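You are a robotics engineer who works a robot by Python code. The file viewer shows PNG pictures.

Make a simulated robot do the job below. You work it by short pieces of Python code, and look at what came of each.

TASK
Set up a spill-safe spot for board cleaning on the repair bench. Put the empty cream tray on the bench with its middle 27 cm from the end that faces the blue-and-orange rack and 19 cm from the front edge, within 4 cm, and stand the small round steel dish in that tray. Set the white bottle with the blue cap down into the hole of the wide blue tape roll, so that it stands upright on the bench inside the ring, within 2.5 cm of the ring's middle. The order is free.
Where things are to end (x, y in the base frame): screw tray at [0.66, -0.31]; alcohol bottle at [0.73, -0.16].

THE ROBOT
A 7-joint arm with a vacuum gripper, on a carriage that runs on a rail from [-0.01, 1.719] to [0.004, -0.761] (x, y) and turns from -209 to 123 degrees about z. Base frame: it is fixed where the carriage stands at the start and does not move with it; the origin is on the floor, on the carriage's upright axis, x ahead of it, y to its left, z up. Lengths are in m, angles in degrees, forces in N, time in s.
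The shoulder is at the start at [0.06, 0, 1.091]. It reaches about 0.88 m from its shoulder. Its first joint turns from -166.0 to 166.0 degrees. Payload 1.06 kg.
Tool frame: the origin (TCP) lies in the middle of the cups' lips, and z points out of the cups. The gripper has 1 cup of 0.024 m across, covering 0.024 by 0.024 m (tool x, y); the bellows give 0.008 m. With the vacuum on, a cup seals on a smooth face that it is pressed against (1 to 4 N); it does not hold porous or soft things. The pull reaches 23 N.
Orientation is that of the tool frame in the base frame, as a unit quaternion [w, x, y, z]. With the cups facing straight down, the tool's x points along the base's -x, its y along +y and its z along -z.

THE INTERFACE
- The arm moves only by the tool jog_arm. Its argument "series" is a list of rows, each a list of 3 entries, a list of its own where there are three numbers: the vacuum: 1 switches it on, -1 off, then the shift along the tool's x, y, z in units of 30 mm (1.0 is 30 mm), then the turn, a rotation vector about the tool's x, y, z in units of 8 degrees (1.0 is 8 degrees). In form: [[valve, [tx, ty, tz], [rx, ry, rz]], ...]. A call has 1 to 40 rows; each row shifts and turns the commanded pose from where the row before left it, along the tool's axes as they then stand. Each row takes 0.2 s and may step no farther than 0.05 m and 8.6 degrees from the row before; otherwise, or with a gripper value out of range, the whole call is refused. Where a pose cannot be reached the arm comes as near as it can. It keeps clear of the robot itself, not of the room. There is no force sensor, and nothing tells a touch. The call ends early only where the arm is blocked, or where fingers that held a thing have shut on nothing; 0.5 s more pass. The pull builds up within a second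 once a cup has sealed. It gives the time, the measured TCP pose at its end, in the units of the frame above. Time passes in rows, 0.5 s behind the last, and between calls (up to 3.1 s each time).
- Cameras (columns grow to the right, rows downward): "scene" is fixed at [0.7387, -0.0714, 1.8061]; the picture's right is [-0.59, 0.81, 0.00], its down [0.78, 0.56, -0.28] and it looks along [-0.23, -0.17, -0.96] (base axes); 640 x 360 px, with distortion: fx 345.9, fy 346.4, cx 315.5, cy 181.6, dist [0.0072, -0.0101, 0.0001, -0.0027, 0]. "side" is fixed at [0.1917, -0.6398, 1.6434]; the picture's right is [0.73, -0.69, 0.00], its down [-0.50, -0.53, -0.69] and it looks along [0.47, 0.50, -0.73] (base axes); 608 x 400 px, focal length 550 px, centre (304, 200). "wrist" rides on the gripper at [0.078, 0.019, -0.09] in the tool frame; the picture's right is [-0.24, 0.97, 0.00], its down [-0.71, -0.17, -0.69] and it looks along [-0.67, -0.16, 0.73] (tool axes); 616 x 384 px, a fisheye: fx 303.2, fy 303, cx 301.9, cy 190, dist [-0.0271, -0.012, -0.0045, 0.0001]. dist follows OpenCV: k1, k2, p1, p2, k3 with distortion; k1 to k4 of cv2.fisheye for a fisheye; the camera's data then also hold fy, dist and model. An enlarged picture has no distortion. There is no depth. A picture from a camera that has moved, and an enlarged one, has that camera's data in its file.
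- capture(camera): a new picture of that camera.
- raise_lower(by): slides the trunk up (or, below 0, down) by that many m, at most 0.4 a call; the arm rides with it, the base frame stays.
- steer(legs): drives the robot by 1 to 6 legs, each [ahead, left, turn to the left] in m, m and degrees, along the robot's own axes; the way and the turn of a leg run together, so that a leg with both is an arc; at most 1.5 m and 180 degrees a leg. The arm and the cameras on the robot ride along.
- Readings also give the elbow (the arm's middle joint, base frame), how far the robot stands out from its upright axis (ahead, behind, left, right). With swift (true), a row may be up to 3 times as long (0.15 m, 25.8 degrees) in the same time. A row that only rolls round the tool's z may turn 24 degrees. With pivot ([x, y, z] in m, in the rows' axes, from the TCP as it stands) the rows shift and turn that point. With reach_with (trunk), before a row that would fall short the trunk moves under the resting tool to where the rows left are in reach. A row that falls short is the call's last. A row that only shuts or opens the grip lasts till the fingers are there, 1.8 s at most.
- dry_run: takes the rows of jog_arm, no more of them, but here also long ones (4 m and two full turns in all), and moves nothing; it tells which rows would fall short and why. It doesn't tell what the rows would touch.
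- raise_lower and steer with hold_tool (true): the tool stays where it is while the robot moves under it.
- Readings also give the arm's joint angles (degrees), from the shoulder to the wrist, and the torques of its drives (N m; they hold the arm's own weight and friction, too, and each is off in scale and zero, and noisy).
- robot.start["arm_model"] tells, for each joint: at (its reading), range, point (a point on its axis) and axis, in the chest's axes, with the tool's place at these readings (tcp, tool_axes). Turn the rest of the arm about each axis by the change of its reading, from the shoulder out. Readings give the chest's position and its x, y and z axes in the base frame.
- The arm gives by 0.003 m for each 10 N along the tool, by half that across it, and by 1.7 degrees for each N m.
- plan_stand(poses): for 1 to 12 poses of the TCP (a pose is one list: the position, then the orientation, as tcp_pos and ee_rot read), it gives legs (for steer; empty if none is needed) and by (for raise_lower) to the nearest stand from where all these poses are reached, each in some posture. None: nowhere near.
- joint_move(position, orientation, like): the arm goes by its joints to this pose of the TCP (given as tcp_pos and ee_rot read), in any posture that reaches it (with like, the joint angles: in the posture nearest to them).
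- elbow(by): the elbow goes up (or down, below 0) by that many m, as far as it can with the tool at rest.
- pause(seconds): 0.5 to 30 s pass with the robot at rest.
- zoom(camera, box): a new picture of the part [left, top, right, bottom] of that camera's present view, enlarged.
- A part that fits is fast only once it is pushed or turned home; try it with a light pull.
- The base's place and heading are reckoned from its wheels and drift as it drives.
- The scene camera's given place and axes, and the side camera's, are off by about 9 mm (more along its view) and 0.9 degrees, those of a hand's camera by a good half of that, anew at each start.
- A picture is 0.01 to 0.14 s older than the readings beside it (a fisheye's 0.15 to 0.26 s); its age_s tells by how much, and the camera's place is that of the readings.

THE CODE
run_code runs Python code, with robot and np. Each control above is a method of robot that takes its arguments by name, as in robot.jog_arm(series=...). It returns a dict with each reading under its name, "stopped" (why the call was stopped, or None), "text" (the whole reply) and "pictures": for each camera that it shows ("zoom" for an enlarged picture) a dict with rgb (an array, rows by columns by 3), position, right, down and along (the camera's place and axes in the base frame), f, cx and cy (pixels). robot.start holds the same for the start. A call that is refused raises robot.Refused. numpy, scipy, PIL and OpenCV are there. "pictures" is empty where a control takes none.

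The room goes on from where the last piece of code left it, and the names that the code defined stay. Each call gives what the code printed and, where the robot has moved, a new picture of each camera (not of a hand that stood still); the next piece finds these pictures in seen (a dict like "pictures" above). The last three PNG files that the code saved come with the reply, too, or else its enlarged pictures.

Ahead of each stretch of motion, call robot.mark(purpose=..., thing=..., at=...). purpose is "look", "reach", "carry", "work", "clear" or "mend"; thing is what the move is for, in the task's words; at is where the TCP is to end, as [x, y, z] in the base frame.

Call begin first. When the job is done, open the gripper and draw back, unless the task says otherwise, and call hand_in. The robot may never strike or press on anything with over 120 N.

Request:
begin()

```text
The code runs in /workdir/runs/start0.
time: 0.0
tcp_pos: [0.2567, -0.3421, 1.1295]
ee_rot: [0.0, 0.0, 1.0, 0.0]
joint angles: [53.6, 3.7, -6.9, 107.8, 0.5, 68.6, -60.7]
joint torques: [-0.8, -9.94, 0.14, -7.05, 0.02, 0.01, 0.01]
elbow: [0.0914, -0.0493, 1.4201]
trunk travel left (down, up): [-0.498, 0.092]
robot x, y, heading: [0.0019, 0.0006, 0.1]
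stands out: [0.308, 0.223, 1.929, 0.972]
chest position: [-0.0008, -0.0007, 1.0911]
chest axes: [[1.0, 0.0, 0.0], [0.0, 1.0, 0.0], [0.0, 0.0, 1.0]]
at 0 s; pictures: scene, wrist, side
```

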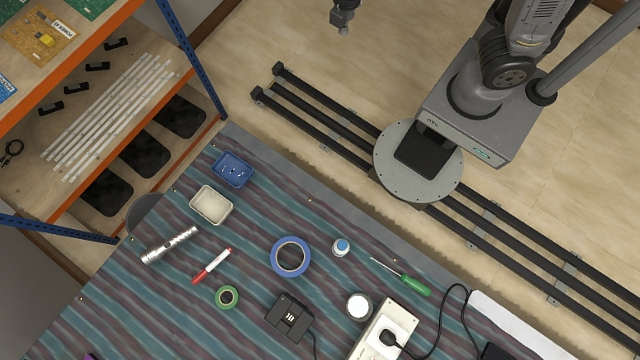

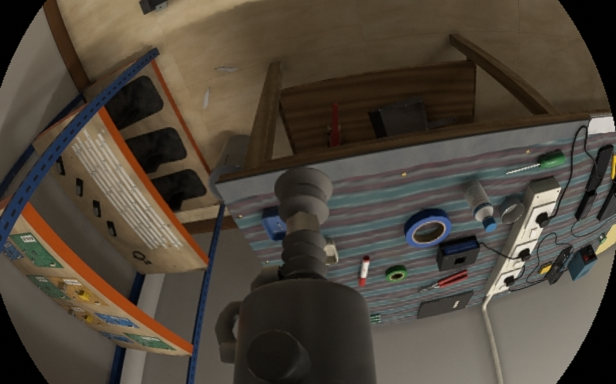

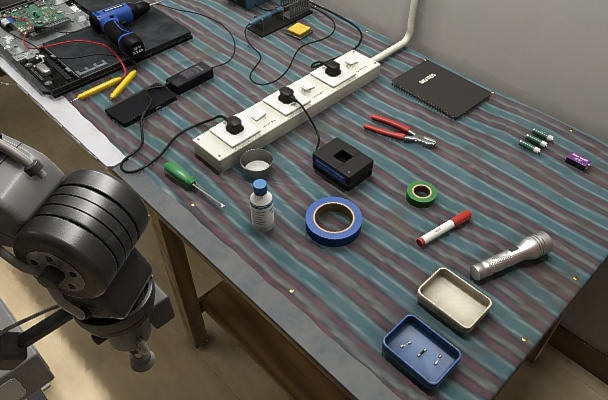

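```python
import numpy as np, cv2, json
from PIL import Image
print({k:v for k,v in robot.start.items() if k not in('pictures','text')})
for k,p in robot.start['pictures'].items():
    print(k,{a:b for a,b in p.items() if a!='rgb'})
    Image.fromarray(p['rgb']).resize((p['rgb'].shape[1]*2,p['rgb'].shape[0]*2),Image.LANCZOS).save(f'start_{k}.png')
```

```text
{'stopped': None, 'time': 0.0, 'tcp_pos': [0.2567, -0.3421, 1.1295], 'ee_rot': [0.0, 0.0, 1.0, 0.0], 'joint angles': [53.6, 3.7, -6.9, 107.8, 0.5, 68.6, -60.7], 'joint torques': [-0.8, -9.94, 0.14, -7.05, 0.02, 0.01, 0.01], 'elbow': [0.0914, -0.0493, 1.4201], 'trunk travel left (down, up)': [-0.498, 0.092], 'robot x, y, heading': [0.0019, 0.0006, 0.1], 'stands out': [0.308, 0.223, 1.929, 0.972], 'chest position': [-0.0008, -0.0007, 1.0911], 'chest axes': [[1.0, 0.0, 0.0], [0.0, 1.0, 0.0], [0.0, 0.0, 1.0]], 'arm_model': {'at': [53.59, 3.65, -6.91, 107.82, 0.48, 68.55, -60.66], 'range': [[-164.0, 164.0], [-84.0, 118.0], [-147.0, 147.0], [2.0, 147.0], [-164.0, 164.0], [-115.0, 115.0], [-172.0, 172.0]], 'point': [[0.06, 0.0, -0.1637], [0.06, 0.0, 0.0], [0.0638, -0.0051, 0.0992], [0.0907, -0.0491, 0.3283], [0.1483, -0.151, 0.3221], [0.2562, -0.3428, 0.2357], [0.2562, -0.3428, 0.1657]], 'axis': [[0.0, 0.0, -1.0], [0.8048, 0.5936, 0.0], [0.0378, -0.0513, 0.998], [0.8702, 0.4926, -0.0077], [0.4561, -0.8114, -0.3656], [0.8717, 0.49, 0.0001], [0.0001, 0.0001, -1.0]], 'slides': [False, False, False, False, False, False, False], 'tcp': [0.2562, -0.3428, 0.0377], 'tool_axes': [[-1.0, 0.0, -0.0001], [0.0, 1.0, 0.0001], [0.0001, 0.0001, -1.0]]}}
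scene {'position': array([ 0.7387, -0.0714,  1.8061]), 'right': array([-0.5853,  0.8108,  0.    ]), 'down': array([ 0.7776,  0.5613, -0.2834]), 'along': array([-0.2298, -0.1659, -0.959 ]), 'f': 345.9, 'cx': 315.5, 'cy': 181.6, 'fy': 346.4, 'dist': array([ 0.0072, -0.0101,  0.0001, -0.0027,  0.    ]), 'model': 'radial', 'age_s': 0.092}
wrist {'position': array([ 0.1775, -0.3244,  1.2187]), 'right': array([ 0.2365,  0.9716, -0.0018]), 'down': array([ 0.7082, -0.1711,  0.685 ]), 'along': array([ 0.6652, -0.1633, -0.7286]), 'f': 303.2, 'cx': 301.9, 'cy': 190.0, 'fy': 303.0, 'dist': array([-0.0271, -0.012 , -0.0045,  0.0001]), 'model': 'fisheye', 'age_s': 0.236}
side {'position': array([ 0.1917, -0.6398,  1.6434]), 'right': array([ 0.7261, -0.6876,  0.    ]), 'down': array([-0.4997, -0.5277, -0.6869]), 'along': array([ 0.4723,  0.4988, -0.7267]), 'f': 549.5, 'cx': 304.0, 'cy': 200.0, 'age_s': 0.078}
at 0 s; pictures: start_scene.png, start_wrist.png, start_side.png
```

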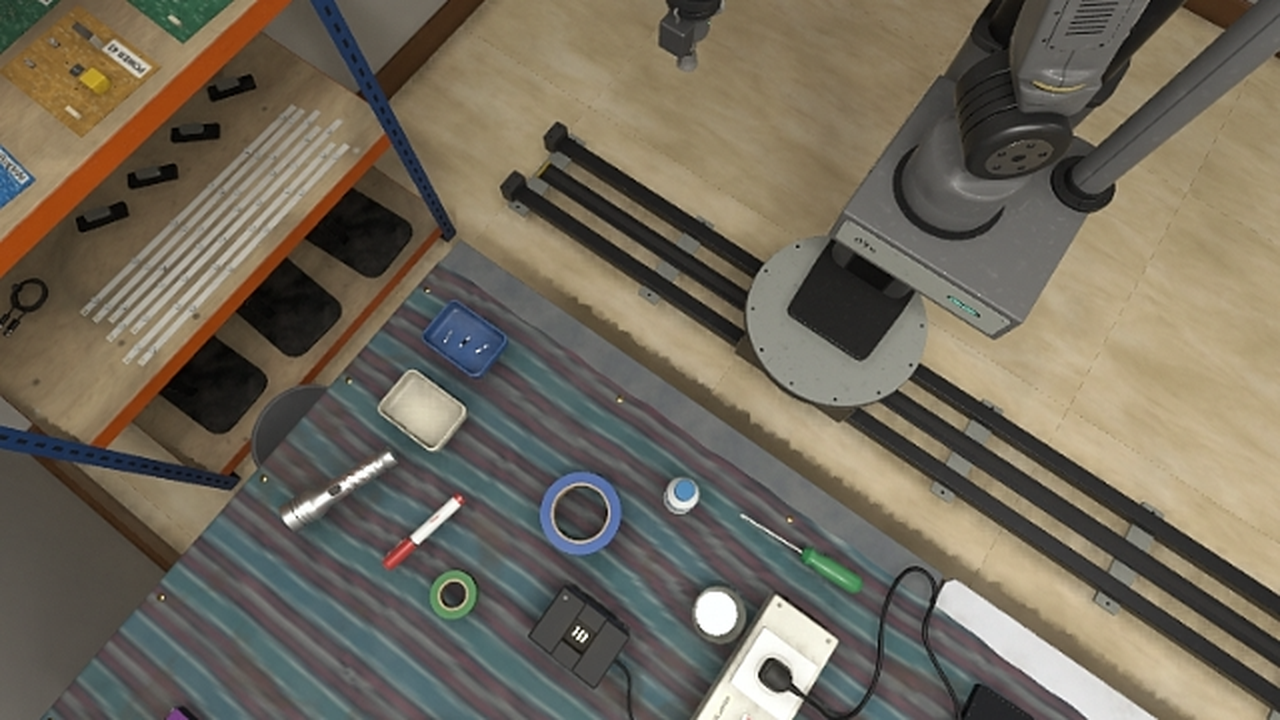

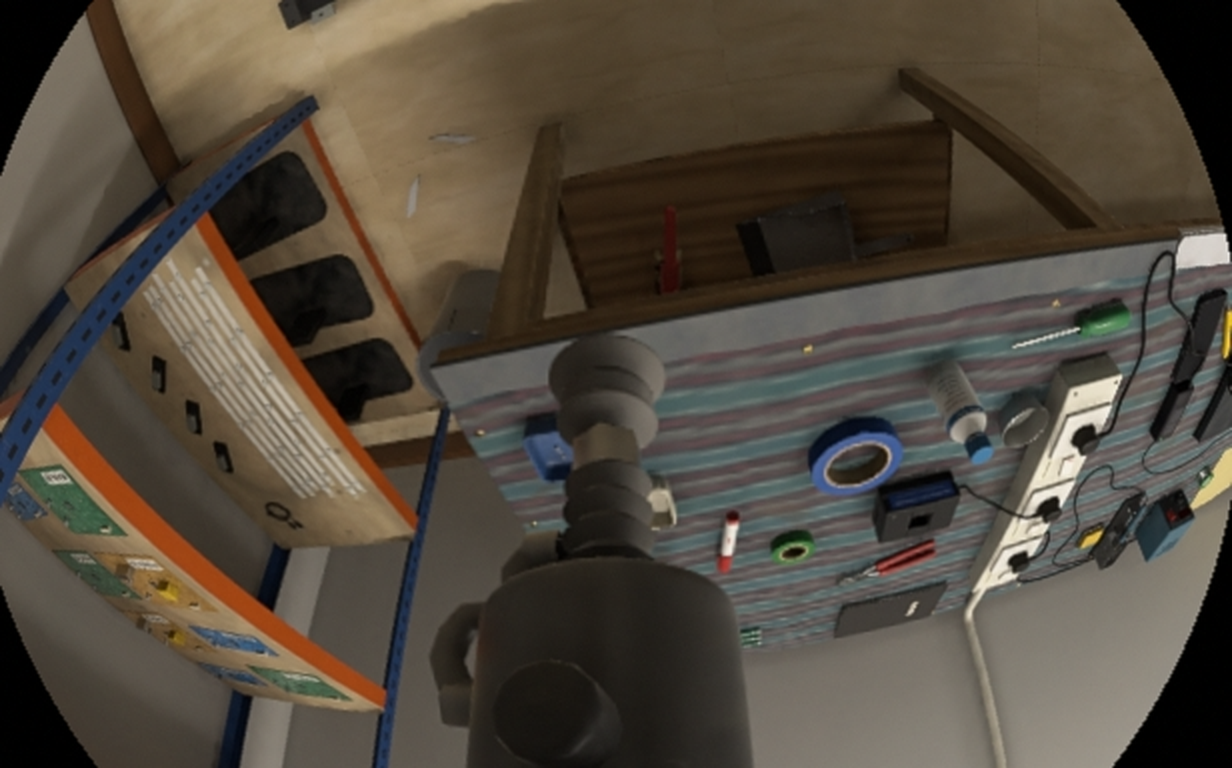

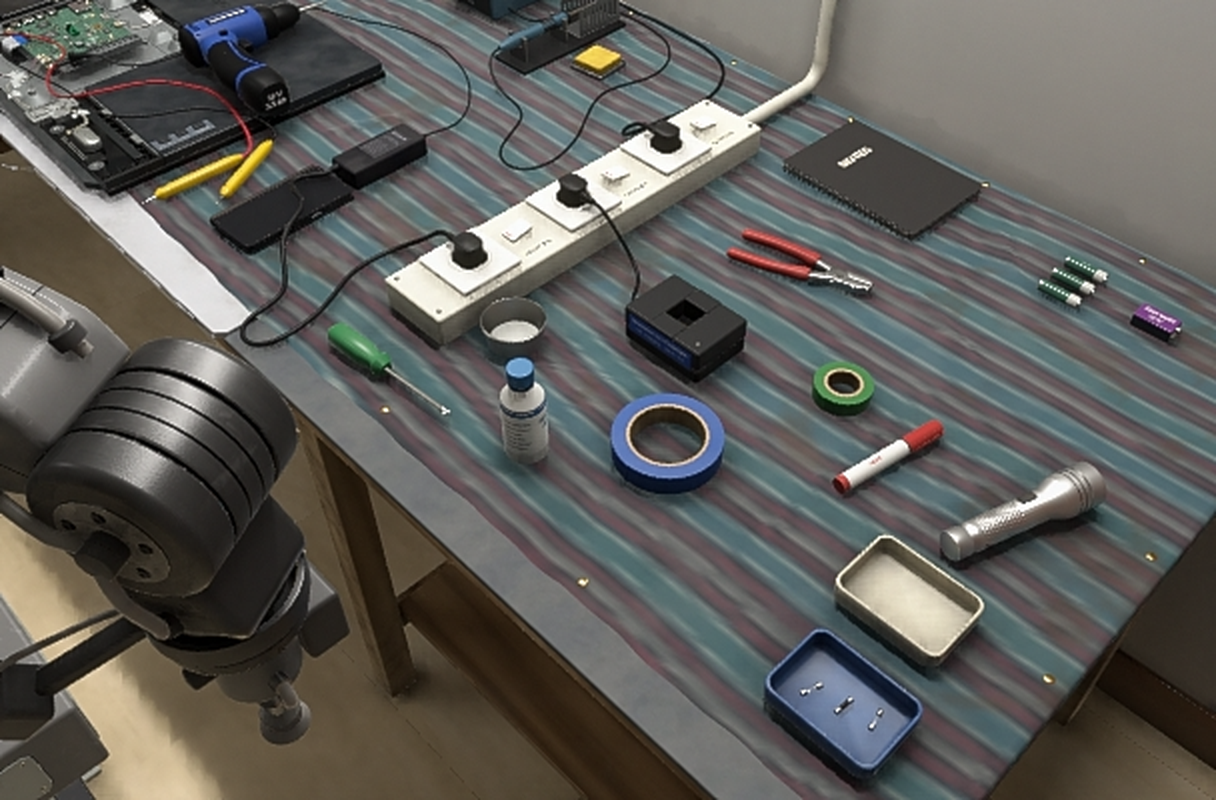

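```python
Z={}
def zoom(name,cam,box):
    r=robot.zoom(camera=cam,box=box)
    p=r['pictures']['zoom']
    Z[name]=p
    Image.fromarray(p['rgb']).save(name+'.png')
    print(name,p['rgb'].shape,{a:b for a,b in p.items() if a!='rgb'})
    return p
zoom('sc_b','scene',[260,220,400,330])
zoom('sd_b','side',[220,135,380,255])
zoom('sd_t','side',[365,255,515,400])
```

```text
sc_b (358, 640, 3) {'position': array([ 0.7387, -0.0714,  1.8061]), 'right': array([-0.5853,  0.8108,  0.    ]), 'down': array([ 0.7776,  0.5613, -0.2834]), 'along': array([-0.2298, -0.1659, -0.959 ]), 'f': 1128.3, 'cx': 272.1, 'cy': -125.1, 'age_s': 0.092}
sd_b (400, 608, 3) {'position': array([ 0.1917, -0.6398,  1.6434]), 'right': array([ 0.7261, -0.6876,  0.    ]), 'down': array([-0.4997, -0.5277, -0.6869]), 'along': array([ 0.4723,  0.4988, -0.7267]), 'f': 1831.7, 'cx': 317.3, 'cy': 216.7, 'age_s': 0.078}
sd_t (400, 608, 3) {'position': array([ 0.1917, -0.6398,  1.6434]), 'right': array([ 0.7261, -0.6876,  0.    ]), 'down': array([-0.4997, -0.5277, -0.6869]), 'along': array([ 0.4723,  0.4988, -0.7267]), 'f': 1515.8, 'cx': -71.2, 'cy': -151.7, 'age_s': 0.078}
at 0 s; pictures: sc_b.png, sd_b.png, sd_t.png
```

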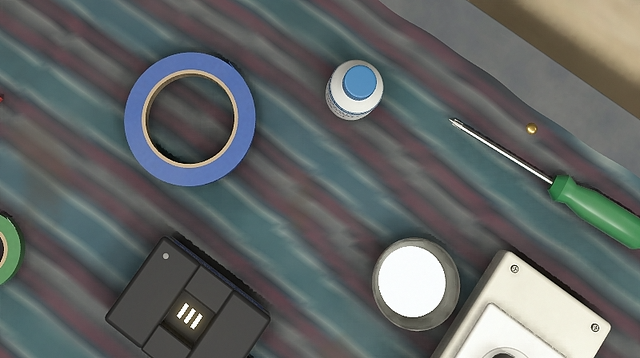

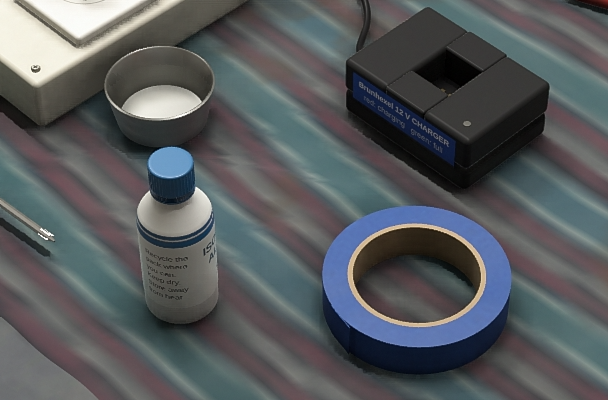

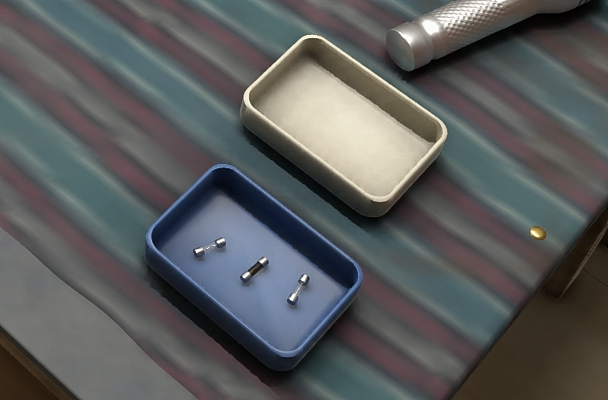

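```python
zoom('sc_t','scene',[158,175,265,235])
zoom('sc_bt','scene',[262,225,369,285])
zoom('sc_d','scene',[308,275,415,335])
```

```text
sc_t (358, 640, 3) {'position': array([ 0.7387, -0.0714,  1.8061]), 'right': array([-0.5853,  0.8108,  0.    ]), 'down': array([ 0.7776,  0.5613, -0.2834]), 'along': array([-0.2298, -0.1659, -0.959 ]), 'f': 2071.4, 'cx': 940.3, 'cy': 39.4, 'age_s': 0.092}
sc_bt (358, 640, 3) {'position': array([ 0.7387, -0.0714,  1.8061]), 'right': array([-0.5853,  0.8108,  0.    ]), 'down': array([ 0.7776,  0.5613, -0.2834]), 'along': array([-0.2298, -0.1659, -0.959 ]), 'f': 2065.7, 'cx': 319.4, 'cy': -258.4, 'age_s': 0.092}
sc_d (358, 640, 3) {'position': array([ 0.7387, -0.0714,  1.8061]), 'right': array([-0.5853,  0.8108,  0.    ]), 'down': array([ 0.7776,  0.5613, -0.2834]), 'along': array([-0.2298, -0.1659, -0.959 ]), 'f': 2064.5, 'cx': 44.2, 'cy': -556.3, 'age_s': 0.092}
at 0 s; pictures: sc_t.png, sc_bt.png, sc_d.png
```

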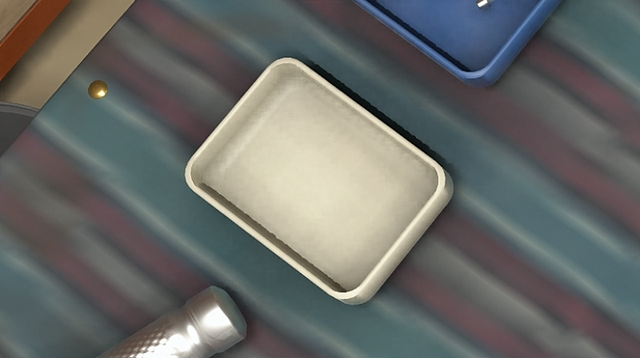

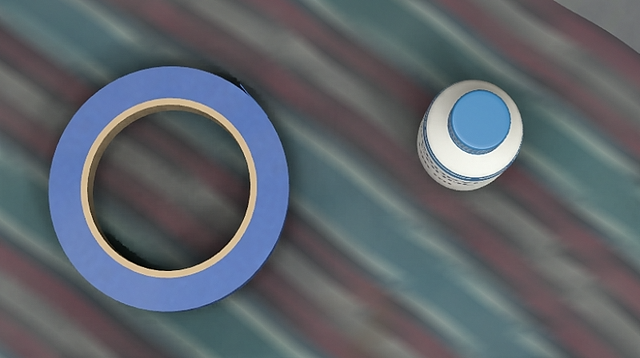

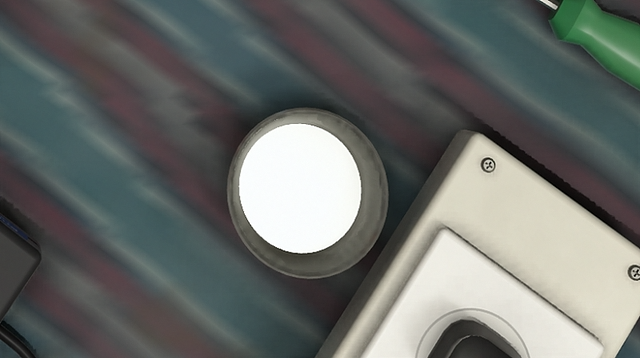

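```python
zoom('sd_t2','side',[402,264,512,336])
zoom('sd_bo','side',[212,172,314,239])
zoom('sd_d','side',[206,132,308,199])
```

```text
sd_t2 (400, 608, 3) {'position': array([ 0.1917, -0.6398,  1.6434]), 'right': array([ 0.7261, -0.6876,  0.    ]), 'down': array([-0.4997, -0.5277, -0.6869]), 'along': array([ 0.4723,  0.4988, -0.7267]), 'f': 3037.2, 'cx': -541.7, 'cy': -352.7, 'age_s': 0.078}
sd_bo (400, 608, 3) {'position': array([ 0.1917, -0.6398,  1.6434]), 'right': array([ 0.7261, -0.6876,  0.    ]), 'down': array([-0.4997, -0.5277, -0.6869]), 'along': array([ 0.4723,  0.4988, -0.7267]), 'f': 3275.4, 'cx': 548.4, 'cy': 167.2, 'age_s': 0.078}
sd_d (400, 608, 3) {'position': array([ 0.1917, -0.6398,  1.6434]), 'right': array([ 0.7261, -0.6876,  0.    ]), 'down': array([-0.4997, -0.5277, -0.6869]), 'along': array([ 0.4723,  0.4988, -0.7267]), 'f': 3275.4, 'cx': 584.2, 'cy': 405.6, 'age_s': 0.078}
at 0 s; pictures: sd_t2.png, sd_bo.png, sd_d.png
```

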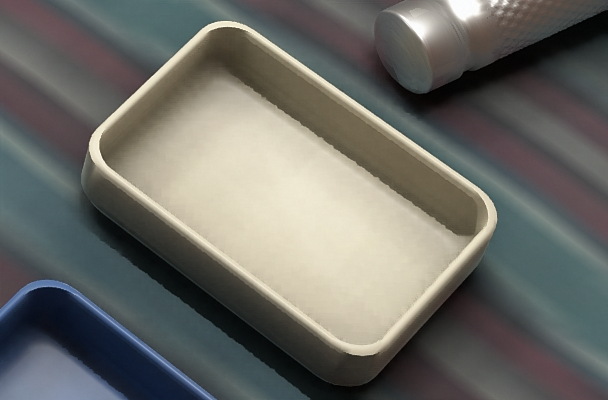

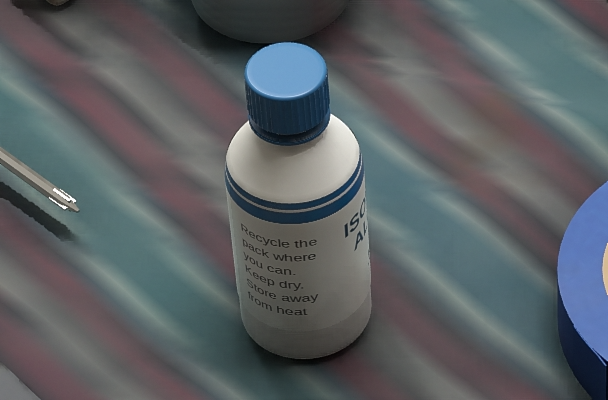

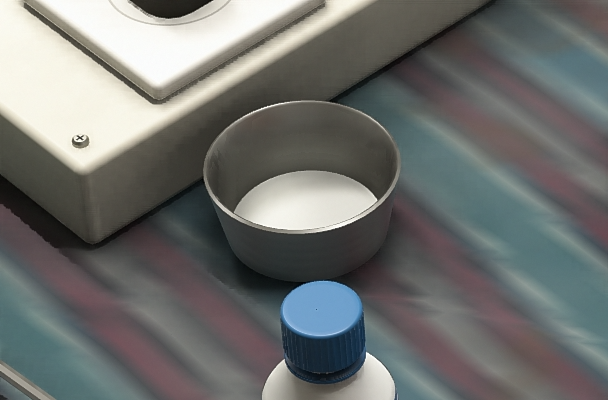

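```python
zoom('sd_g','side',[92,320,194,387])
zoom('sc_g','scene',[290,0,397,60])
zoom('sd_r','side',[283,188,385,255])
```

```text
sd_g (400, 608, 3) {'position': array([ 0.1917, -0.6398,  1.6434]), 'right': array([ 0.7261, -0.6876,  0.    ]), 'down': array([-0.4997, -0.5277, -0.6869]), 'along': array([ 0.4723,  0.4988, -0.7267]), 'f': 3275.4, 'cx': 1263.7, 'cy': -715.0, 'age_s': 0.078}
sc_g (358, 640, 3) {'position': array([ 0.7387, -0.0714,  1.8061]), 'right': array([-0.5853,  0.8108,  0.    ]), 'down': array([ 0.7776,  0.5613, -0.2834]), 'along': array([-0.2298, -0.1659, -0.959 ]), 'f': 2062.9, 'cx': 151.5, 'cy': 1081.5, 'age_s': 0.092}
sd_r (400, 608, 3) {'position': array([ 0.1917, -0.6398,  1.6434]), 'right': array([ 0.7261, -0.6876,  0.    ]), 'down': array([-0.4997, -0.5277, -0.6869]), 'along': array([ 0.4723,  0.4988, -0.7267]), 'f': 3275.4, 'cx': 125.2, 'cy': 71.8, 'age_s': 0.078}
at 0 s; pictures: sd_g.png, sc_g.png, sd_r.png
```

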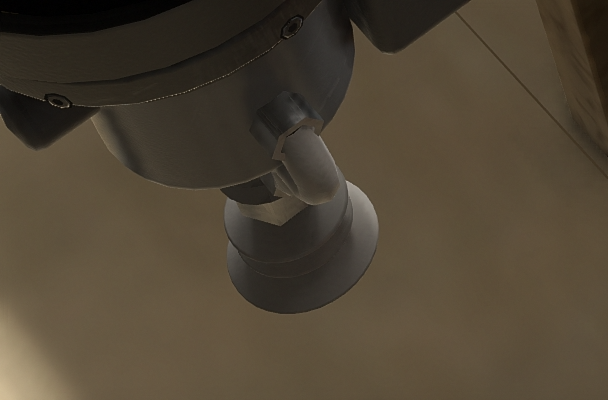

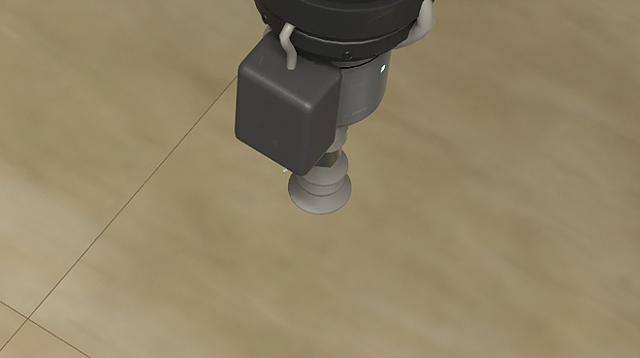

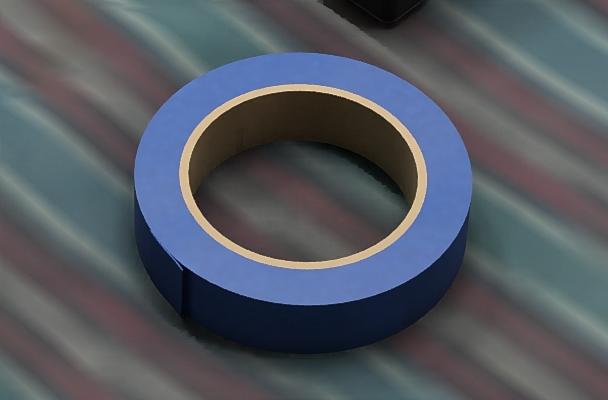

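```python
def Rm(p): return np.array([p['right'],p['down'],p['along']]).T
def ray(p,uv):
    u,v=uv
    fx=p['f']; fy=p.get('fy',fx)
    K=np.array([[fx,0,p['cx']],[0,fy,p['cy']],[0,0,1.]])
    m=p.get('model')
    if m=='fisheye':
        xd=(u-p['cx'])/fx; yd=(v-p['cy'])/fy; td=np.hypot(xd,yd); t=td; k=p['dist']
        for i in range(30):
            t=td/(1+k[0]*t**2+k[1]*t**4+k[2]*t**6+k[3]*t**8)
        d=np.array([np.sin(t)*xd/max(td,1e-9),np.sin(t)*yd/max(td,1e-9),np.cos(t)])
    elif m=='radial':
        x,y=cv2.undistortPoints(np.array([[[u,v]]],float),K,np.array(p['dist']))[0,0]; d=np.array([x,y,1])
    else: d=np.array([(u-p['cx'])/fx,(v-p['cy'])/fy,1])
    d=Rm(p)@d
    return np.array(p['position']),d/np.linalg.norm(d)
def proj(p,X):
    X=np.atleast_2d(X)
    c=(X-p['position'])@np.linalg.inv(Rm(p)).T
    fx=p['f']; fy=p.get('fy',fx); m=p.get('model')
    if m=='fisheye':
        r=np.hypot(c[:,0],c[:,1]); t=np.arctan2(r,c[:,2]); k=p['dist']
        td=t*(1+k[0]*t**2+k[1]*t**4+k[2]*t**6+k[3]*t**8)
        x=td*c[:,0]/r; y=td*c[:,1]/r
    else:
        x=c[:,0]/c[:,2]; y=c[:,1]/c[:,2]
        if m=='radial':
            k1,k2,p1,p2,k3=p['dist']; r2=x*x+y*y; s=1+k1*r2+k2*r2**2+k3*r2**3
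            x,y=x*s+2*p1*x*y+p2*(r2+2*x*x), y*s+p1*(r2+2*y*y)+2*p2*x*y
    return np.stack([fx*x+p['cx'],fy*y+p['cy']],1).squeeze()
def tri(obs):
    A=np.zeros((3,3));b=np.zeros(3);rs=[]
    for p,uv in obs:
        o,d=ray(p,uv);M=np.eye(3)-np.outer(d,d);A+=M;b+=M@o;rs.append((o,M))
    X=np.linalg.solve(A,b)
    return X,[round(float(np.linalg.norm(M@(X-o))),4) for o,M in rs]
def onz(p,uv,z):
    o,d=ray(p,uv); return o+d*(z-o[2])/d[2]
np.set_printoptions(precision=4,suppress=True)
S=robot.start['pictures']
F={'cup':[('sd_g',(303,243)),('sc_g',(320,187))],
'cap':[('sc_bt',(481.5,118.5)),('sd_bo',(286.5,70))],
'tape':[('sc_bt',(168.5,188.5)),('sd_r',(303,175))],
'dishrim':[('sc_d',(307.5,193)),('sd_d',(302,166))],
'tray':[('sc_t',(316,178)),('sd_t2',(293,184))]}
for k,v in F.items(): print(k,tri([(Z[a],uv) for a,uv in v]))
print(proj(Z['sd_g'],robot.start['tcp_pos']),proj(Z['sc_g'],robot.start['tcp_pos']))
# tacks
for a,b,c in [((619,400),(583,581),(808,349)),((790,520),(385,409),(1056,303)),((350,381),(1048,678),(534,523))]:
    o=[(S['scene'],np.array(a)/2-.25),(S['side'],np.array(b)/2-.25),(S['wrist'],np.array(c)/2-.25)]
    print(tri(o[:2]),tri(o))
zoom('w_a','wrist',[395,150,555,250])
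zoom('w_b','wrist',[200,150,420,290])
zoom('sc_e','scene',[150,110,330,215])
```

```text
cup (array([ 0.252 , -0.3441,  1.1428]), [0.0011, 0.0011])
cap (array([ 0.6224, -0.0704,  0.9358]), [0.0014, 0.0014])
tape (array([ 0.72  , -0.1678,  0.8478]), [0.0014, 0.0014])
dishrim (array([0.7167, 0.0576, 0.8504]), [0.0027, 0.0027])
tray (array([ 0.7377, -0.4366,  0.8491]), [0.0006, 0.0006])
[330.3839 253.7138] [312.0972 222.609 ]
(array([ 0.5575, -0.2228,  0.8235]), [0.0016, 0.0016]) (array([ 0.5565, -0.2232,  0.8156]), [0.002, 0.0054, 0.0047])
(array([0.5546, 0.0722, 0.8194]), [0.0028, 0.0028]) (array([0.5553, 0.0714, 0.8114]), [0.0001, 0.0077, 0.0077])
(array([ 0.7661, -0.5575,  0.8301]), [0.0007, 0.0007]) (array([ 0.7682, -0.559 ,  0.8156]), [0.005, 0.0075, 0.0075])
w_a (616, 616, 3) {'position': array([ 0.1775, -0.3244,  1.2187]), 'right': array([ 0.2365,  0.9716, -0.0018]), 'down': array([ 0.7082, -0.1711,  0.685 ]), 'along': array([ 0.6652, -0.1633, -0.7286]), 'f': 706.9, 'cx': -225.0, 'cy': 273.6, 'age_s': 0.236}
w_b (616, 616, 3) {'position': array([ 0.1775, -0.3244,  1.2187]), 'right': array([ 0.2365,  0.9716, -0.0018]), 'down': array([ 0.7082, -0.1711,  0.685 ]), 'along': array([ 0.6652, -0.1633, -0.7286]), 'f': 772.1, 'cx': 282.6, 'cy': 221.0, 'age_s': 0.236}
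sc_e (358, 640, 3) {'position': array([ 0.7387, -0.0714,  1.8061]), 'right': array([-0.5853,  0.8108,  0.    ]), 'down': array([ 0.7776,  0.5613, -0.2834]), 'along': array([-0.2298, -0.1659, -0.959 ]), 'f': 1182.5, 'cx': 576.5, 'cy': 244.3, 'age_s': 0.092}
at 0 s; pictures: w_a.png, w_b.png, sc_e.png
```

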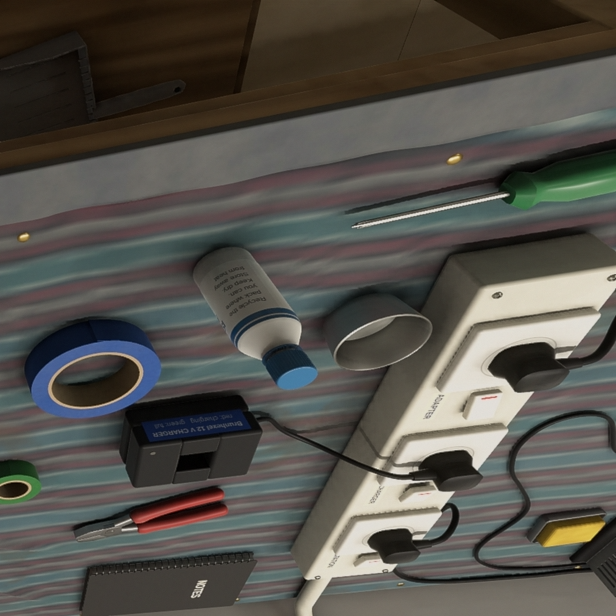

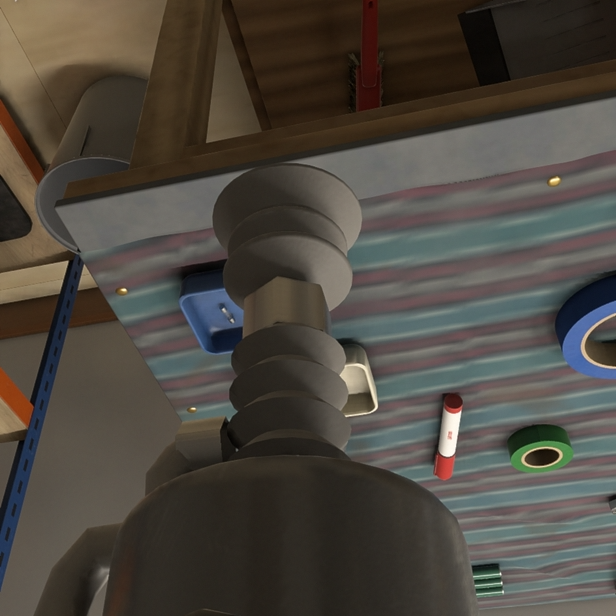

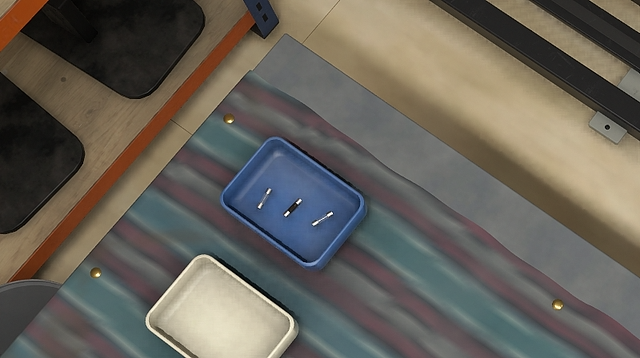

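```python
from scipy.optimize import least_squares
from scipy.spatial.transform import Rotation as Ro
from scipy.ndimage import map_coordinates, gaussian_filter
def circ(c,r,n=72,a0=0,a1=360):
    a=np.radians(np.linspace(a0,a1,n,endpoint=False)); return np.array(c)+r*np.stack([np.cos(a),np.sin(a),0*a],1)
def snap(p,pts,w=4,minmag=2.0):
    img=gaussian_filter(p['rgb'].astype(float),(0.7,0.7,0))
    pts=np.array(pts,float); t=np.roll(pts,-1,0)-np.roll(pts,1,0); t/=np.linalg.norm(t,axis=1)[:,None]; n=np.stack([t[:,1],-t[:,0]],1)
    s=np.arange(-w,w+.01,.25); out=[]
    for q,m in zip(pts,n):
        xy=q+s[:,None]*m
        if xy.min()<1 or xy[:,0].max()>img.shape[1]-2 or xy[:,1].max()>img.shape[0]-2: out.append([np.nan]*2); continue
        v=np.stack([map_coordinates(img[...,c],[xy[:,1],xy[:,0]],order=1) for c in range(3)],1)
        g=np.linalg.norm(v[4:]-v[:-4],axis=1); i=g.argmax()
        out.append(xy[i+2] if (g[i]>minmag and 0<i<len(g)-1) else [np.nan]*2)
    return np.array(out)
def ellpts(e,n=72):
    (cx,cy),(a,b),an=e; t=np.linspace(0,2*np.pi,n,endpoint=False); an=np.radians(an)
    x=a/2*np.cos(t);y=b/2*np.sin(t)
    return np.stack([cx+x*np.cos(an)-y*np.sin(an),cy+x*np.sin(an)+y*np.cos(an)],1)
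def edge(name,seed,z,w=4,keep=None,tol=1.0):
    # seed: 3+ pixels on a level circle at about height z
    p=Z[name]; P=np.array([onz(p,uv,z) for uv in seed])
    def fit(P):
        A=np.c_[2*P[:,:2],np.ones(len(P))]; s=np.linalg.lstsq(A,(P[:,:2]**2).sum(1),rcond=None)[0]
        r0=np.sqrt(s[2]+s[0]**2+s[1]**2)
        f=least_squares(lambda x:(np.hypot(P[:,0]-x[0],P[:,1]-x[1])-x[2])*1e3,[s[0],s[1],r0],loss='cauchy',f_scale=.3,x_scale=1e-3).x
        return np.array([f[0],f[1],z]),f[2]
    c,r=fit(P)
    for ww in (w,2.5):
        q=snap(p,proj(p,circ(c,r)),ww); q=q[~np.isnan(q[:,0])]
        if keep: q=np.array([a for a in q if keep(*a)])
        c,r=fit(np.array([onz(p,uv,z) for uv in q]))
    dense=proj(p,circ(c,r,3000)); d=np.array([np.linalg.norm(dense-a,axis=1).min() for a in q]); q=q[d<tol]
    print(name,len(q),c,round(r,4))
    return q
def show(items,fn,cols=3,sz=420):
    tiles=[]
    for name,q in items:
        img=Z[name]['rgb']; c=(q.min(0)+q.max(0))/2; h=(q.max(0)-q.min(0)).max()*0.7+5; s=sz/(2*h)
        M=np.array([[s,0,sz/2-s*c[0]],[0,s,sz/2-s*c[1]]]); t=cv2.warpAffine(img,M,(sz,sz),flags=cv2.INTER_CUBIC)
        for a in q: cv2.circle(t,tuple(np.round(M@[a[0],a[1],1]).astype(int).tolist()),1,(255,0,0),-1)
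        cv2.putText(t,name,(5,15),0,.5,(255,255,0)); tiles.append(t)
    while len(tiles)%cols: tiles.append(np.zeros_like(tiles[0]))
    Image.fromarray(np.vstack([np.hstack(tiles[i:i+cols]) for i in range(0,len(tiles),cols)])).save(fn)
CE=[] # (circle name, picture, pixels)
def addc(cn,name,seed,z,**k):
    global CE
    CE=[e for e in CE if not(e[0]==cn and e[1]==name)]
    CE.append((cn,name,edge(name,seed,z,**k)))
addc('core','sc_bt',[(81,190),(168,98),(257,187),(170,278)],.84)
addc('core','sd_r',[(179,177),(303,84),(427,177),(303,269)],.84)
addc('core','w_a',[(47,388),(100,352),(143,372),(88,408)],.84,w=3)
addc('rim','sc_d',[(227,190),(306,107),(388,197),(310,279)],.845,w=3)
addc('rim','sd_d',[(203,170),(305,100),(401,162),(300,233)],.845,w=3)
addc('rim','w_a',[(331,355),(398,315),(432,329),(365,370)],.845,w=2.5)
addc('floor','sc_d',[(239,187),(298,123),(361,190),(302,253)],.815)
addc('cap','sc_bt',[(452,120),(480,90),(511,117),(482,148)],.93,w=3)
addc('cap','sd_bo',[(246,72),(287,42),(327,68),(287,98)],.93,w=3)
addc('cap','w_a',[(277,382),(300,366),(317,374),(293,389)],.93,w=2.5)
addc('cup','sd_g',[(227,262),(285,313),(378,230),(350,184),(345,290)],1.1295,keep=lambda u,v:v>245 or u>352)
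addc('cup','sc_g',[(288,188),(320,214),(352,187),(346,173)],1.1295,w=3,keep=lambda u,v:v>175)
addc('cup','w_b',[(213,215),(287,164),(362,215),(225,188),(352,243)],1.1295,keep=lambda u,v:v<240)
show([(n,q) for c,n,q in CE],'edges.png',cols=5,sz=300)
```

```text
sc_bt 72 [ 0.7202 -0.1702  0.84  ] 0.0404
sd_r 72 [ 0.7244 -0.1618  0.84  ] 0.0406
w_a 55 [ 0.7088 -0.1736  0.84  ] 0.0373
sc_d 72 [0.7182 0.056  0.845 ] 0.0354
sd_d 69 [0.7186 0.0648 0.845 ] 0.0355
w_a 52 [0.7065 0.044  0.845 ] 0.0343
sc_d 72 [0.7181 0.0562 0.815 ] 0.0276
sc_bt 61 [ 0.6229 -0.0714  0.93  ] 0.0124
sd_bo 70 [ 0.625  -0.0642  0.93  ] 0.0122
w_a 72 [ 0.611  -0.0817  0.93  ] 0.0118
sd_g 44 [ 0.2543 -0.3372  1.1295] 0.0126
sc_g 37 [ 0.241  -0.3495  1.1295] 0.0125
w_b 33 [ 0.259  -0.3438  1.1295] 0.0118
at 0 s; pictures: edges.png
```

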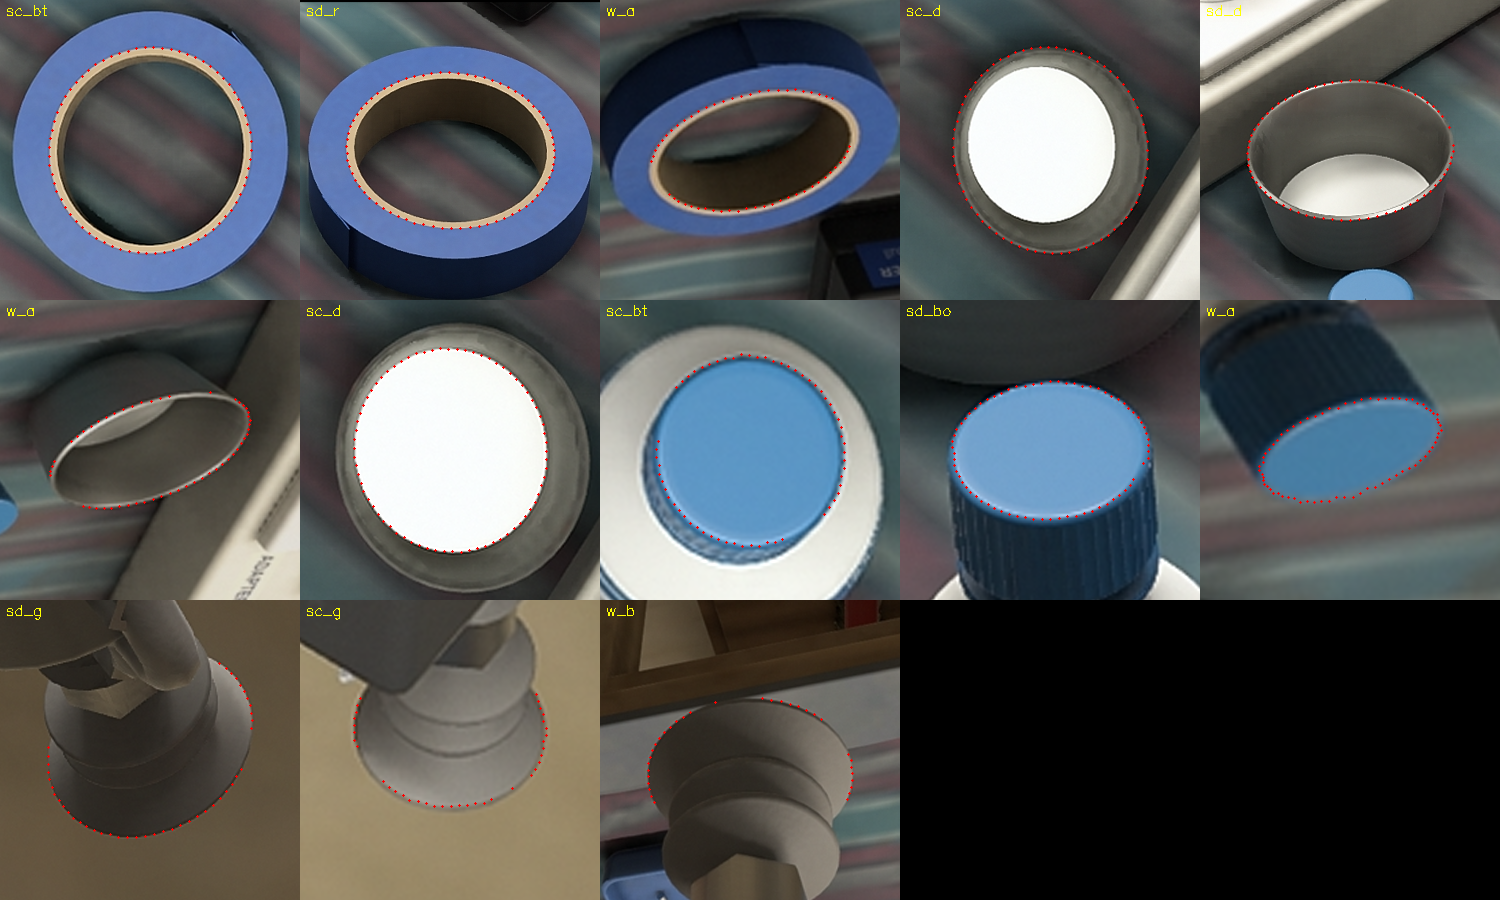

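```python
Z['scene0']=S['scene'];Z['side0']=S['side'];Z['w_0']=S['wrist']
def camof(n): return 'wrist' if n.startswith('w') else ('scene' if n.startswith('sc') else 'side')
ST={0:dict(tcp=np.array([0.2562,-0.3428,1.1290]),stand=0)}   # robot states
PST={n:0 for n in Z}  # picture -> state
PT={
'tA':[('sc_e',(229,119)),('w_b',(122,291.5))],
'tB':[('sc_t',(97.5,89.5)),('w_b',(192.5,409)),('sd_t',(538,233))],
'tC':[('sc_e',(558.5,304.5)),('w_b',(554.5,181.5)),('side0',(291.6,290.6))],
'tD':[('sc_b',(531.5,128.5)),('w_a',(455,159.5)),('side0',(192.7,204.7))],
'corner':[('sc_e',(286,33)),('w_b',(56,207))],
's1':[('sc_d',(488,164.5)),('sd_d',(80,139)),('w_a',(497,295.5))],
's2':[('sc_d',(635,272)),('w_a',(612,278)),('side0',(198.2,139.5))],
'led':[('sc_b',(165,256)),('sd_b',(467,124)),('w_a',(144,451))],
'tip':[('sc_b',(449.5,119)),('sd_bo',(79,210)),('w_a',(352,226.5))],
}
CI={'core':[.72,-.168,.84,.04],'rim':[.718,.056,.845,.035],'cap':[.623,-.07,.93,.012]}
CUP={'cup':0}
def corr(p,d):
    q=dict(p); R=Rm(p); u,s,vt=np.linalg.svd(R); R=u@vt
    q['position']=np.array(p['position'])+R@d[:3]; R=R@Ro.from_rotvec(d[3:6]).as_matrix()
    q['right'],q['down'],q['along']=R.T; return q
def BA(verbose=True,extra=None):
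    idx={};x0=[]
    def add(k,v): idx[k]=slice(len(x0),len(x0)+len(v)); x0.extend(v)
    for c in('scene','side','wrist'): add(c,[0]*6)
    for s in ST: add(('st',s),[0]*6); add(('tcp',s),[0]*3)
    stands=sorted({v['stand'] for v in ST.values()})
    for s in stands: add(('stand',s),[0]*3)
    for k,v in PT.items(): add(k,list(tri([(Z[a],uv) for a,uv in v])[0]))
    for k,v in CI.items(): add(k,v)
    add('cupr',[.012,0.0005]); add('zt',[.815])
    def cam(x,n):
        c=camof(n); d=x[idx[c]].copy()
        if c=='wrist':
            d=d+x[idx[('st',PST[n])]]; q=corr(Z[n],d); q['position']=q['position']+x[idx[('stand',ST[PST[n]]['stand'])]]; return q
        return corr(Z[n],d)
    def res(x,rep=False):
        r=[];C={}
        def gc(n):
            if n not in C: C[n]=cam(x,n)
            return C[n]
        for c in('scene','side'): r+=list(x[idx[c]]/np.array([.005,.005,.009,.009,.009,.009]))
        r+=list(x[idx['wrist']]/np.array([.003,.003,.005,.0055,.0055,.0055]))
        for s in ST: r+=list(x[idx[('st',s)]]/np.array([.0007]*3+[.0015]*3)); r+=list(x[idx[('tcp',s)]]/.0007)
        for s in stands: r+=list(x[idx[('stand',s)]]/(np.array([.002,.006,.0005]) if s else 1e-5))
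        for k,v in PT.items():
            for n,uv in v:
                sg=max(.5,Z[n]['f']*.0006); e=(proj(gc(n),x[idx[k]])-uv); r+=list(e/sg)
                if rep and np.abs(e/sg).max()>1.5: print('  res',k,n,e)
            if k[0]=='t' and len(k)==2: r.append((x[idx[k]][2]-x[idx['zt']][0])/.0005)
        for cn,n,q in CE:
            if cn in CUP:
                s=CUP[cn]; c=ST[s]['tcp']+x[idx[('tcp',s)]]+x[idx[('stand',ST[s]['stand'])]]+[0,0,x[idx['cupr']][1]]; rad=x[idx['cupr']][0]
            elif cn in CI: c=x[idx[cn]][:3]; rad=x[idx[cn]][3]
            else: continue
            p=gc(n); d=np.c_[(q[:,0]+.5-p['cx'])/p['f'],(q[:,1]+.5-p['cy'])/p['f'],np.ones(len(q))]@Rm(p).T
            P=p['position']+d*((c[2]-p['position'][2])/d[:,2])[:,None]
            e=np.hypot(P[:,0]-c[0],P[:,1]-c[1])-rad
            sg=max(.00015,np.linalg.norm(c-p['position'])*.0004)*np.sqrt(len(q)/4); r+=list(e/sg)
            if rep: print('  circ',cn,n,round(e.mean()*1e3,2),round(e.std()*1e3,2))
        r+=list((x[idx['cupr']]-[.012,.0005])/[.0003,.0005])
        r+=list((x[idx['core']][:2]-[.73,-.16])/.004)
        if extra: r+=extra(x,idx)
        return np.array(r)
    f=least_squares(res,np.array(x0,float),x_scale=1e-3,loss='soft_l1',f_scale=2.)
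    cov=np.linalg.inv(f.jac.T@f.jac); sd=np.sqrt(np.diag(cov))
    if verbose:
        res(f.x,True); print('cost',f.cost)
        for k in idx:
            if not(isinstance(k,tuple) and k[0] in('st','tcp')): print(k,f.x[idx[k]],'+-',sd[idx[k]][:3])
    sol={k:f.x[v] for k,v in idx.items()}
    def CAM(n):
        if camof(n)=='wrist' and ('st',PST.get(n)) not in idx: return corr(Z[n],sol['wrist'])
        return cam(f.x,n)
    return sol,CAM
sol,CAM=BA()
```

```text
res led sd_b [2.0443 2.9411]
  res led w_a [ 5.8294 -0.0283]
  circ core sc_bt 0.6 0.17
  circ core sd_r 0.7 0.18
  circ core w_a -0.66 0.44
  circ rim sc_d -0.27 0.14
  circ rim sd_d -0.23 0.37
  circ rim w_a 0.28 0.39
  circ cap sc_bt -0.04 0.16
  circ cap sd_bo -0.22 0.21
  circ cap w_a 0.1 0.32
  circ cup sd_g 0.0 0.05
  circ cup sc_g -0.03 0.16
  circ cup w_b 0.03 0.07
cost 74.29242130223682
scene [ 0.0006  0.0049  0.0027 -0.0081 -0.0014 -0.0068] +- [0.0029 0.0036 0.0046]
side [0.002  0.0078 0.0079 0.0032 0.0022 0.008 ] +- [0.0018 0.0019 0.0035]
wrist [-0.0002 -0.0024 -0.0076 -0.0042  0.0034  0.0011] +- [0.001  0.001  0.0014]
('stand', 0) [-0.  0.  0.] +- [0. 0. 0.]
tA [ 0.6015 -0.5609  0.805 ] +- [0.0023 0.0022 0.0024]
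tB [ 0.7791 -0.5598  0.8048] +- [0.0032 0.0026 0.0025]
tC [ 0.5638 -0.2181  0.8049] +- [0.002  0.0016 0.0024]
tD [0.5617 0.0785 0.8047] +- [0.0025 0.0029 0.0024]
corner [ 0.5048 -0.5749  0.8024] +- [0.002  0.0021 0.0025]
s1 [0.6702 0.1208 0.8457] +- [0.003  0.0032 0.0024]
s2 [0.6696 0.1959 0.8454] +- [0.0031 0.0036 0.0025]
led [ 0.8279 -0.1118  0.8488] +- [0.0034 0.0026 0.0026]
tip [0.5989 0.0159 0.8175] +- [0.0025 0.0026 0.0025]
core [ 0.7298 -0.1626  0.8291  0.04  ] +- [0.0028 0.0022 0.0024]
rim [0.726  0.0648 0.8354 0.0359] +- [0.0031 0.003  0.0025]
cap [ 0.6307 -0.0646  0.9204  0.0125] +- [0.0024 0.0022 0.0019]
cupr [0.0124 0.0006] +- [0.0001 0.0005]
zt [0.8049] +- [0.0024]
at 0 s; pictures: none, as the robot has not moved
```

```python
CE=[e for e in CE if not(e[0]=='core' and e[1]=='w_a')]
addc('tape','sc_bt',[(49,190),(168,66),(288,187),(170,311)],.84)
addc('tape','sd_r',[(135,175),(303,52),(472,175),(303,305)],.84)
addc('tape','w_a',[(30,392),(105,340),(161,368),(80,416)],.84,w=3)
CI['tape']=[.72,-.168,.84,.055]
PT['led']=PT['led'][:2]
def ex(x,idx): return list((x[idx['tape']][:3]-x[idx['core']][:3])/.0003)
sol,CAM=BA(extra=ex)
zb=sol['zt'][0]-.002
print('front edge')
for n,uv in [('sc_e',(286,33)),('sc_e',(460,155)),('sc_e',(639,281)),('sc_b',(466,0)),('sc_b',(639,121)),('side0',(150,207)),('side0',(335,398)),('w_b',(616,93)),('w_a',(0,177)),('w_a',(616,49))]:
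    print(n,onz(CAM(n),uv,zb))
print('end edge')
for n,uv in [('sc_e',(250,71)),('sc_e',(62,286)),('sc_e',(0,357)),('sd_t',(450,398)),('sd_t',(607,203))]:
    print(n,onz(CAM(n),uv,zb))
print(tri([(CAM('sc_t'),(316,178)),(CAM('sd_t2'),(293,184))]))
zoom('sd_e','side',[130,190,400,400])
show([(n,q) for c,n,q in CE if c=='tape'],'edges.png')
```

```text
sc_bt 71 [ 0.7201 -0.1702  0.84  ] 0.0551
sd_r 69 [ 0.7244 -0.1618  0.84  ] 0.0553
w_a 71 [ 0.7107 -0.1731  0.84  ] 0.0531
  circ core sc_bt 0.01 0.09
  circ core sd_r -0.01 0.1
  circ rim sc_d -0.12 0.11
  circ rim sd_d -0.22 0.24
  circ rim w_a 0.18 0.3
  circ cap sc_bt 0.01 0.18
  circ cap sd_bo -0.21 0.24
  circ cap w_a 0.07 0.29
  circ cup sd_g 0.01 0.06
  circ cup sc_g -0.01 0.16
  circ cup w_b 0.02 0.07
  circ tape sc_bt -0.02 0.11
  circ tape sd_r -0.07 0.12
  circ tape w_a 0.04 0.25
cost 22.352910673135522
scene [-0.0002  0.008   0.0034 -0.0046 -0.0002 -0.0074] +- [0.0028 0.0037 0.0047]
side [ 0.0026  0.0053  0.0086 -0.0015  0.0011  0.008 ] +- [0.0018 0.0018 0.0035]
wrist [ 0.     -0.0018 -0.0077  0.0013  0.0012 -0.0003] +- [0.001  0.001  0.0014]
('stand', 0) [-0.  0.  0.] +- [0. 0. 0.]
tA [ 0.6004 -0.5622  0.8019] +- [0.0023 0.0022 0.0024]
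tB [ 0.7784 -0.5606  0.8014] +- [0.0033 0.0026 0.0025]
tC [ 0.5626 -0.2184  0.8018] +- [0.002  0.0016 0.0024]
tD [0.5604 0.0787 0.8015] +- [0.0024 0.0029 0.0024]
corner [ 0.5035 -0.5762  0.7999] +- [0.0019 0.0021 0.0025]
s1 [0.6692 0.1211 0.8418] +- [0.003  0.0032 0.0024]
s2 [0.6687 0.1964 0.8414] +- [0.0031 0.0036 0.0024]
led [ 0.8268 -0.111   0.8474] +- [0.0035 0.0026 0.0026]
tip [0.5977 0.016  0.8142] +- [0.0025 0.0026 0.0024]
core [ 0.7289 -0.1629  0.8265  0.0407] +- [0.0029 0.0021 0.0024]
rim [0.7252 0.0651 0.8312 0.0358] +- [0.0031 0.003  0.0024]
cap [ 0.63   -0.0645  0.9172  0.0124] +- [0.0024 0.0022 0.0019]
tape [ 0.7288 -0.1629  0.8265  0.0555] +- [0.0029 0.0021 0.0024]
cupr [0.0124 0.0006] +- [0.0001 0.0005]
zt [0.8017] +- [0.0024]
front edge
sc_e [ 0.5034 -0.5765  0.7997]
sc_e [ 0.5031 -0.3722  0.7997]
sc_e [ 0.5032 -0.1743  0.7997]
sc_b [ 0.5    -0.0291  0.7997]
sc_b [0.4996 0.1508 0.7997]
side0 [0.4941 0.1363 0.7997]
side0 [ 0.4778 -0.4095  0.7997]
w_b [ 0.4966 -0.179   0.7997]
w_a [ 0.5014 -0.2348  0.7997]
w_a [0.4922 0.1457 0.7997]
end edge
sc_e [ 0.5524 -0.5784  0.7997]
sc_e [ 0.8045 -0.5773  0.7997]
sc_e [ 0.8819 -0.5769  0.7997]
sd_t [ 0.6527 -0.5809  0.7997]
sd_t [ 0.8288 -0.5792  0.7997]
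(array([ 0.7484, -0.4355,  0.8236]), [0.0004, 0.0004])
sd_e (400, 608, 3) {'position': array([ 0.1917, -0.6398,  1.6434]), 'right': array([ 0.7261, -0.6876,  0.    ]), 'down': array([-0.4997, -0.5277, -0.6869]), 'along': array([ 0.4723,  0.4988, -0.7267]), 'f': 1046.7, 'cx': 378.3, 'cy': 19.0, 'age_s': 0.078}
at 0 s; pictures: sd_e.png, edges.png
```

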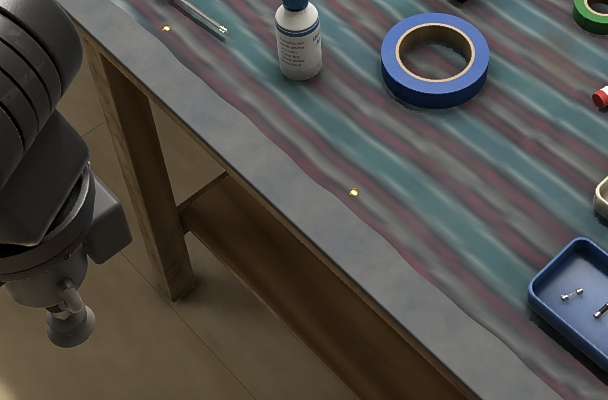

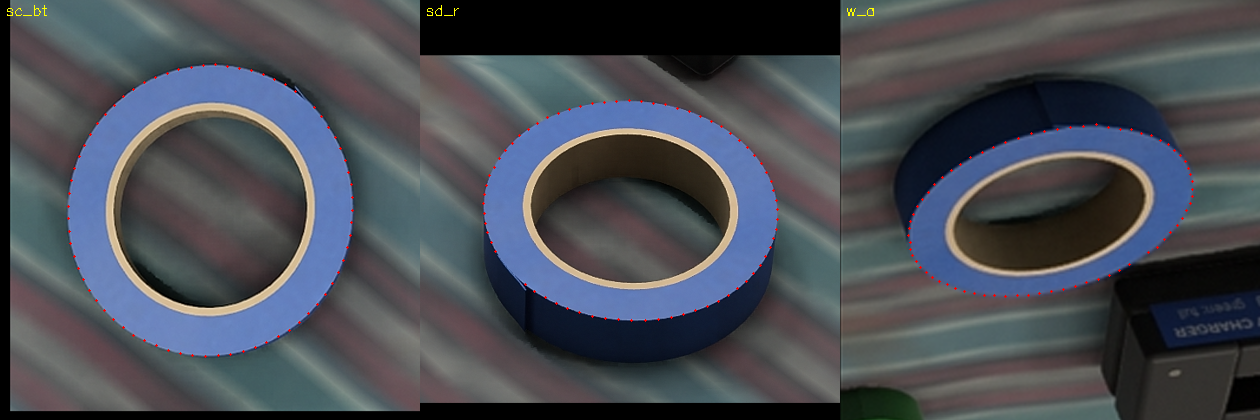

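```python
def ortho(p,c,z,h=.08,n=640):
    s=np.linspace(-h,h,n); yy,xx=np.meshgrid(c[1]-s,c[0]-s)
    uv=proj(p,np.c_[xx.ravel(),yy.ravel(),np.full(n*n,z)]).reshape(n,n,2).astype(np.float32)-.5
    im=cv2.remap(p['rgb'],uv[...,0],uv[...,1],cv2.INTER_CUBIC).copy()
    for k in np.arange(-h,h+1e-6,.01):
        for l in np.arange(-h,h+1e-6,.01):
            cv2.circle(im,(int(round((k+h)/(2*h)*(n-1))),int(round((l+h)/(2*h)*(n-1)))),3 if abs(k)+abs(l)<1e-6 else 1,(255,0,0),-1)
    return im
c=[.7484,-.4355]
Image.fromarray(np.hstack([ortho(CAM('sc_t'),c,.8236),ortho(CAM('sd_t2'),c,.8236)])).save('o.png')
Image.fromarray(ortho(CAM('scene0'),[.72,-.2],.81,h=.4,n=900)).save('o2.png')
q=[0,0,1,0]
for nm,ps in {'tray':[[.748,-.4355,.803],[.748,-.4355,.86],[.676,-.31,.803]],'tray2':[[.735,-.4355,.803],[.735,-.4355,.86],[.663,-.31,.803]],
  'dish':[[.725,.065,.801],[.725,.065,.87],[.676,-.31,.803]],'dish1':[[.725,.065,.801],[.725,.065,.87]],'bottle':[[.63,-.0645,.917],[.729,-.163,.917],[.729,-.163,.97]]}.items():
    r=robot.plan_stand(poses=[p+q for p in ps]); print(nm,r['text'])
```

```text
tray legs: None
by: None
tray2 legs: None
by: None
dish legs: None
by: None
dish1 legs: None
by: None
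bottle legs: None
by: None
at 0 s; pictures: scene, wrist, side, o.png, o2.png
```

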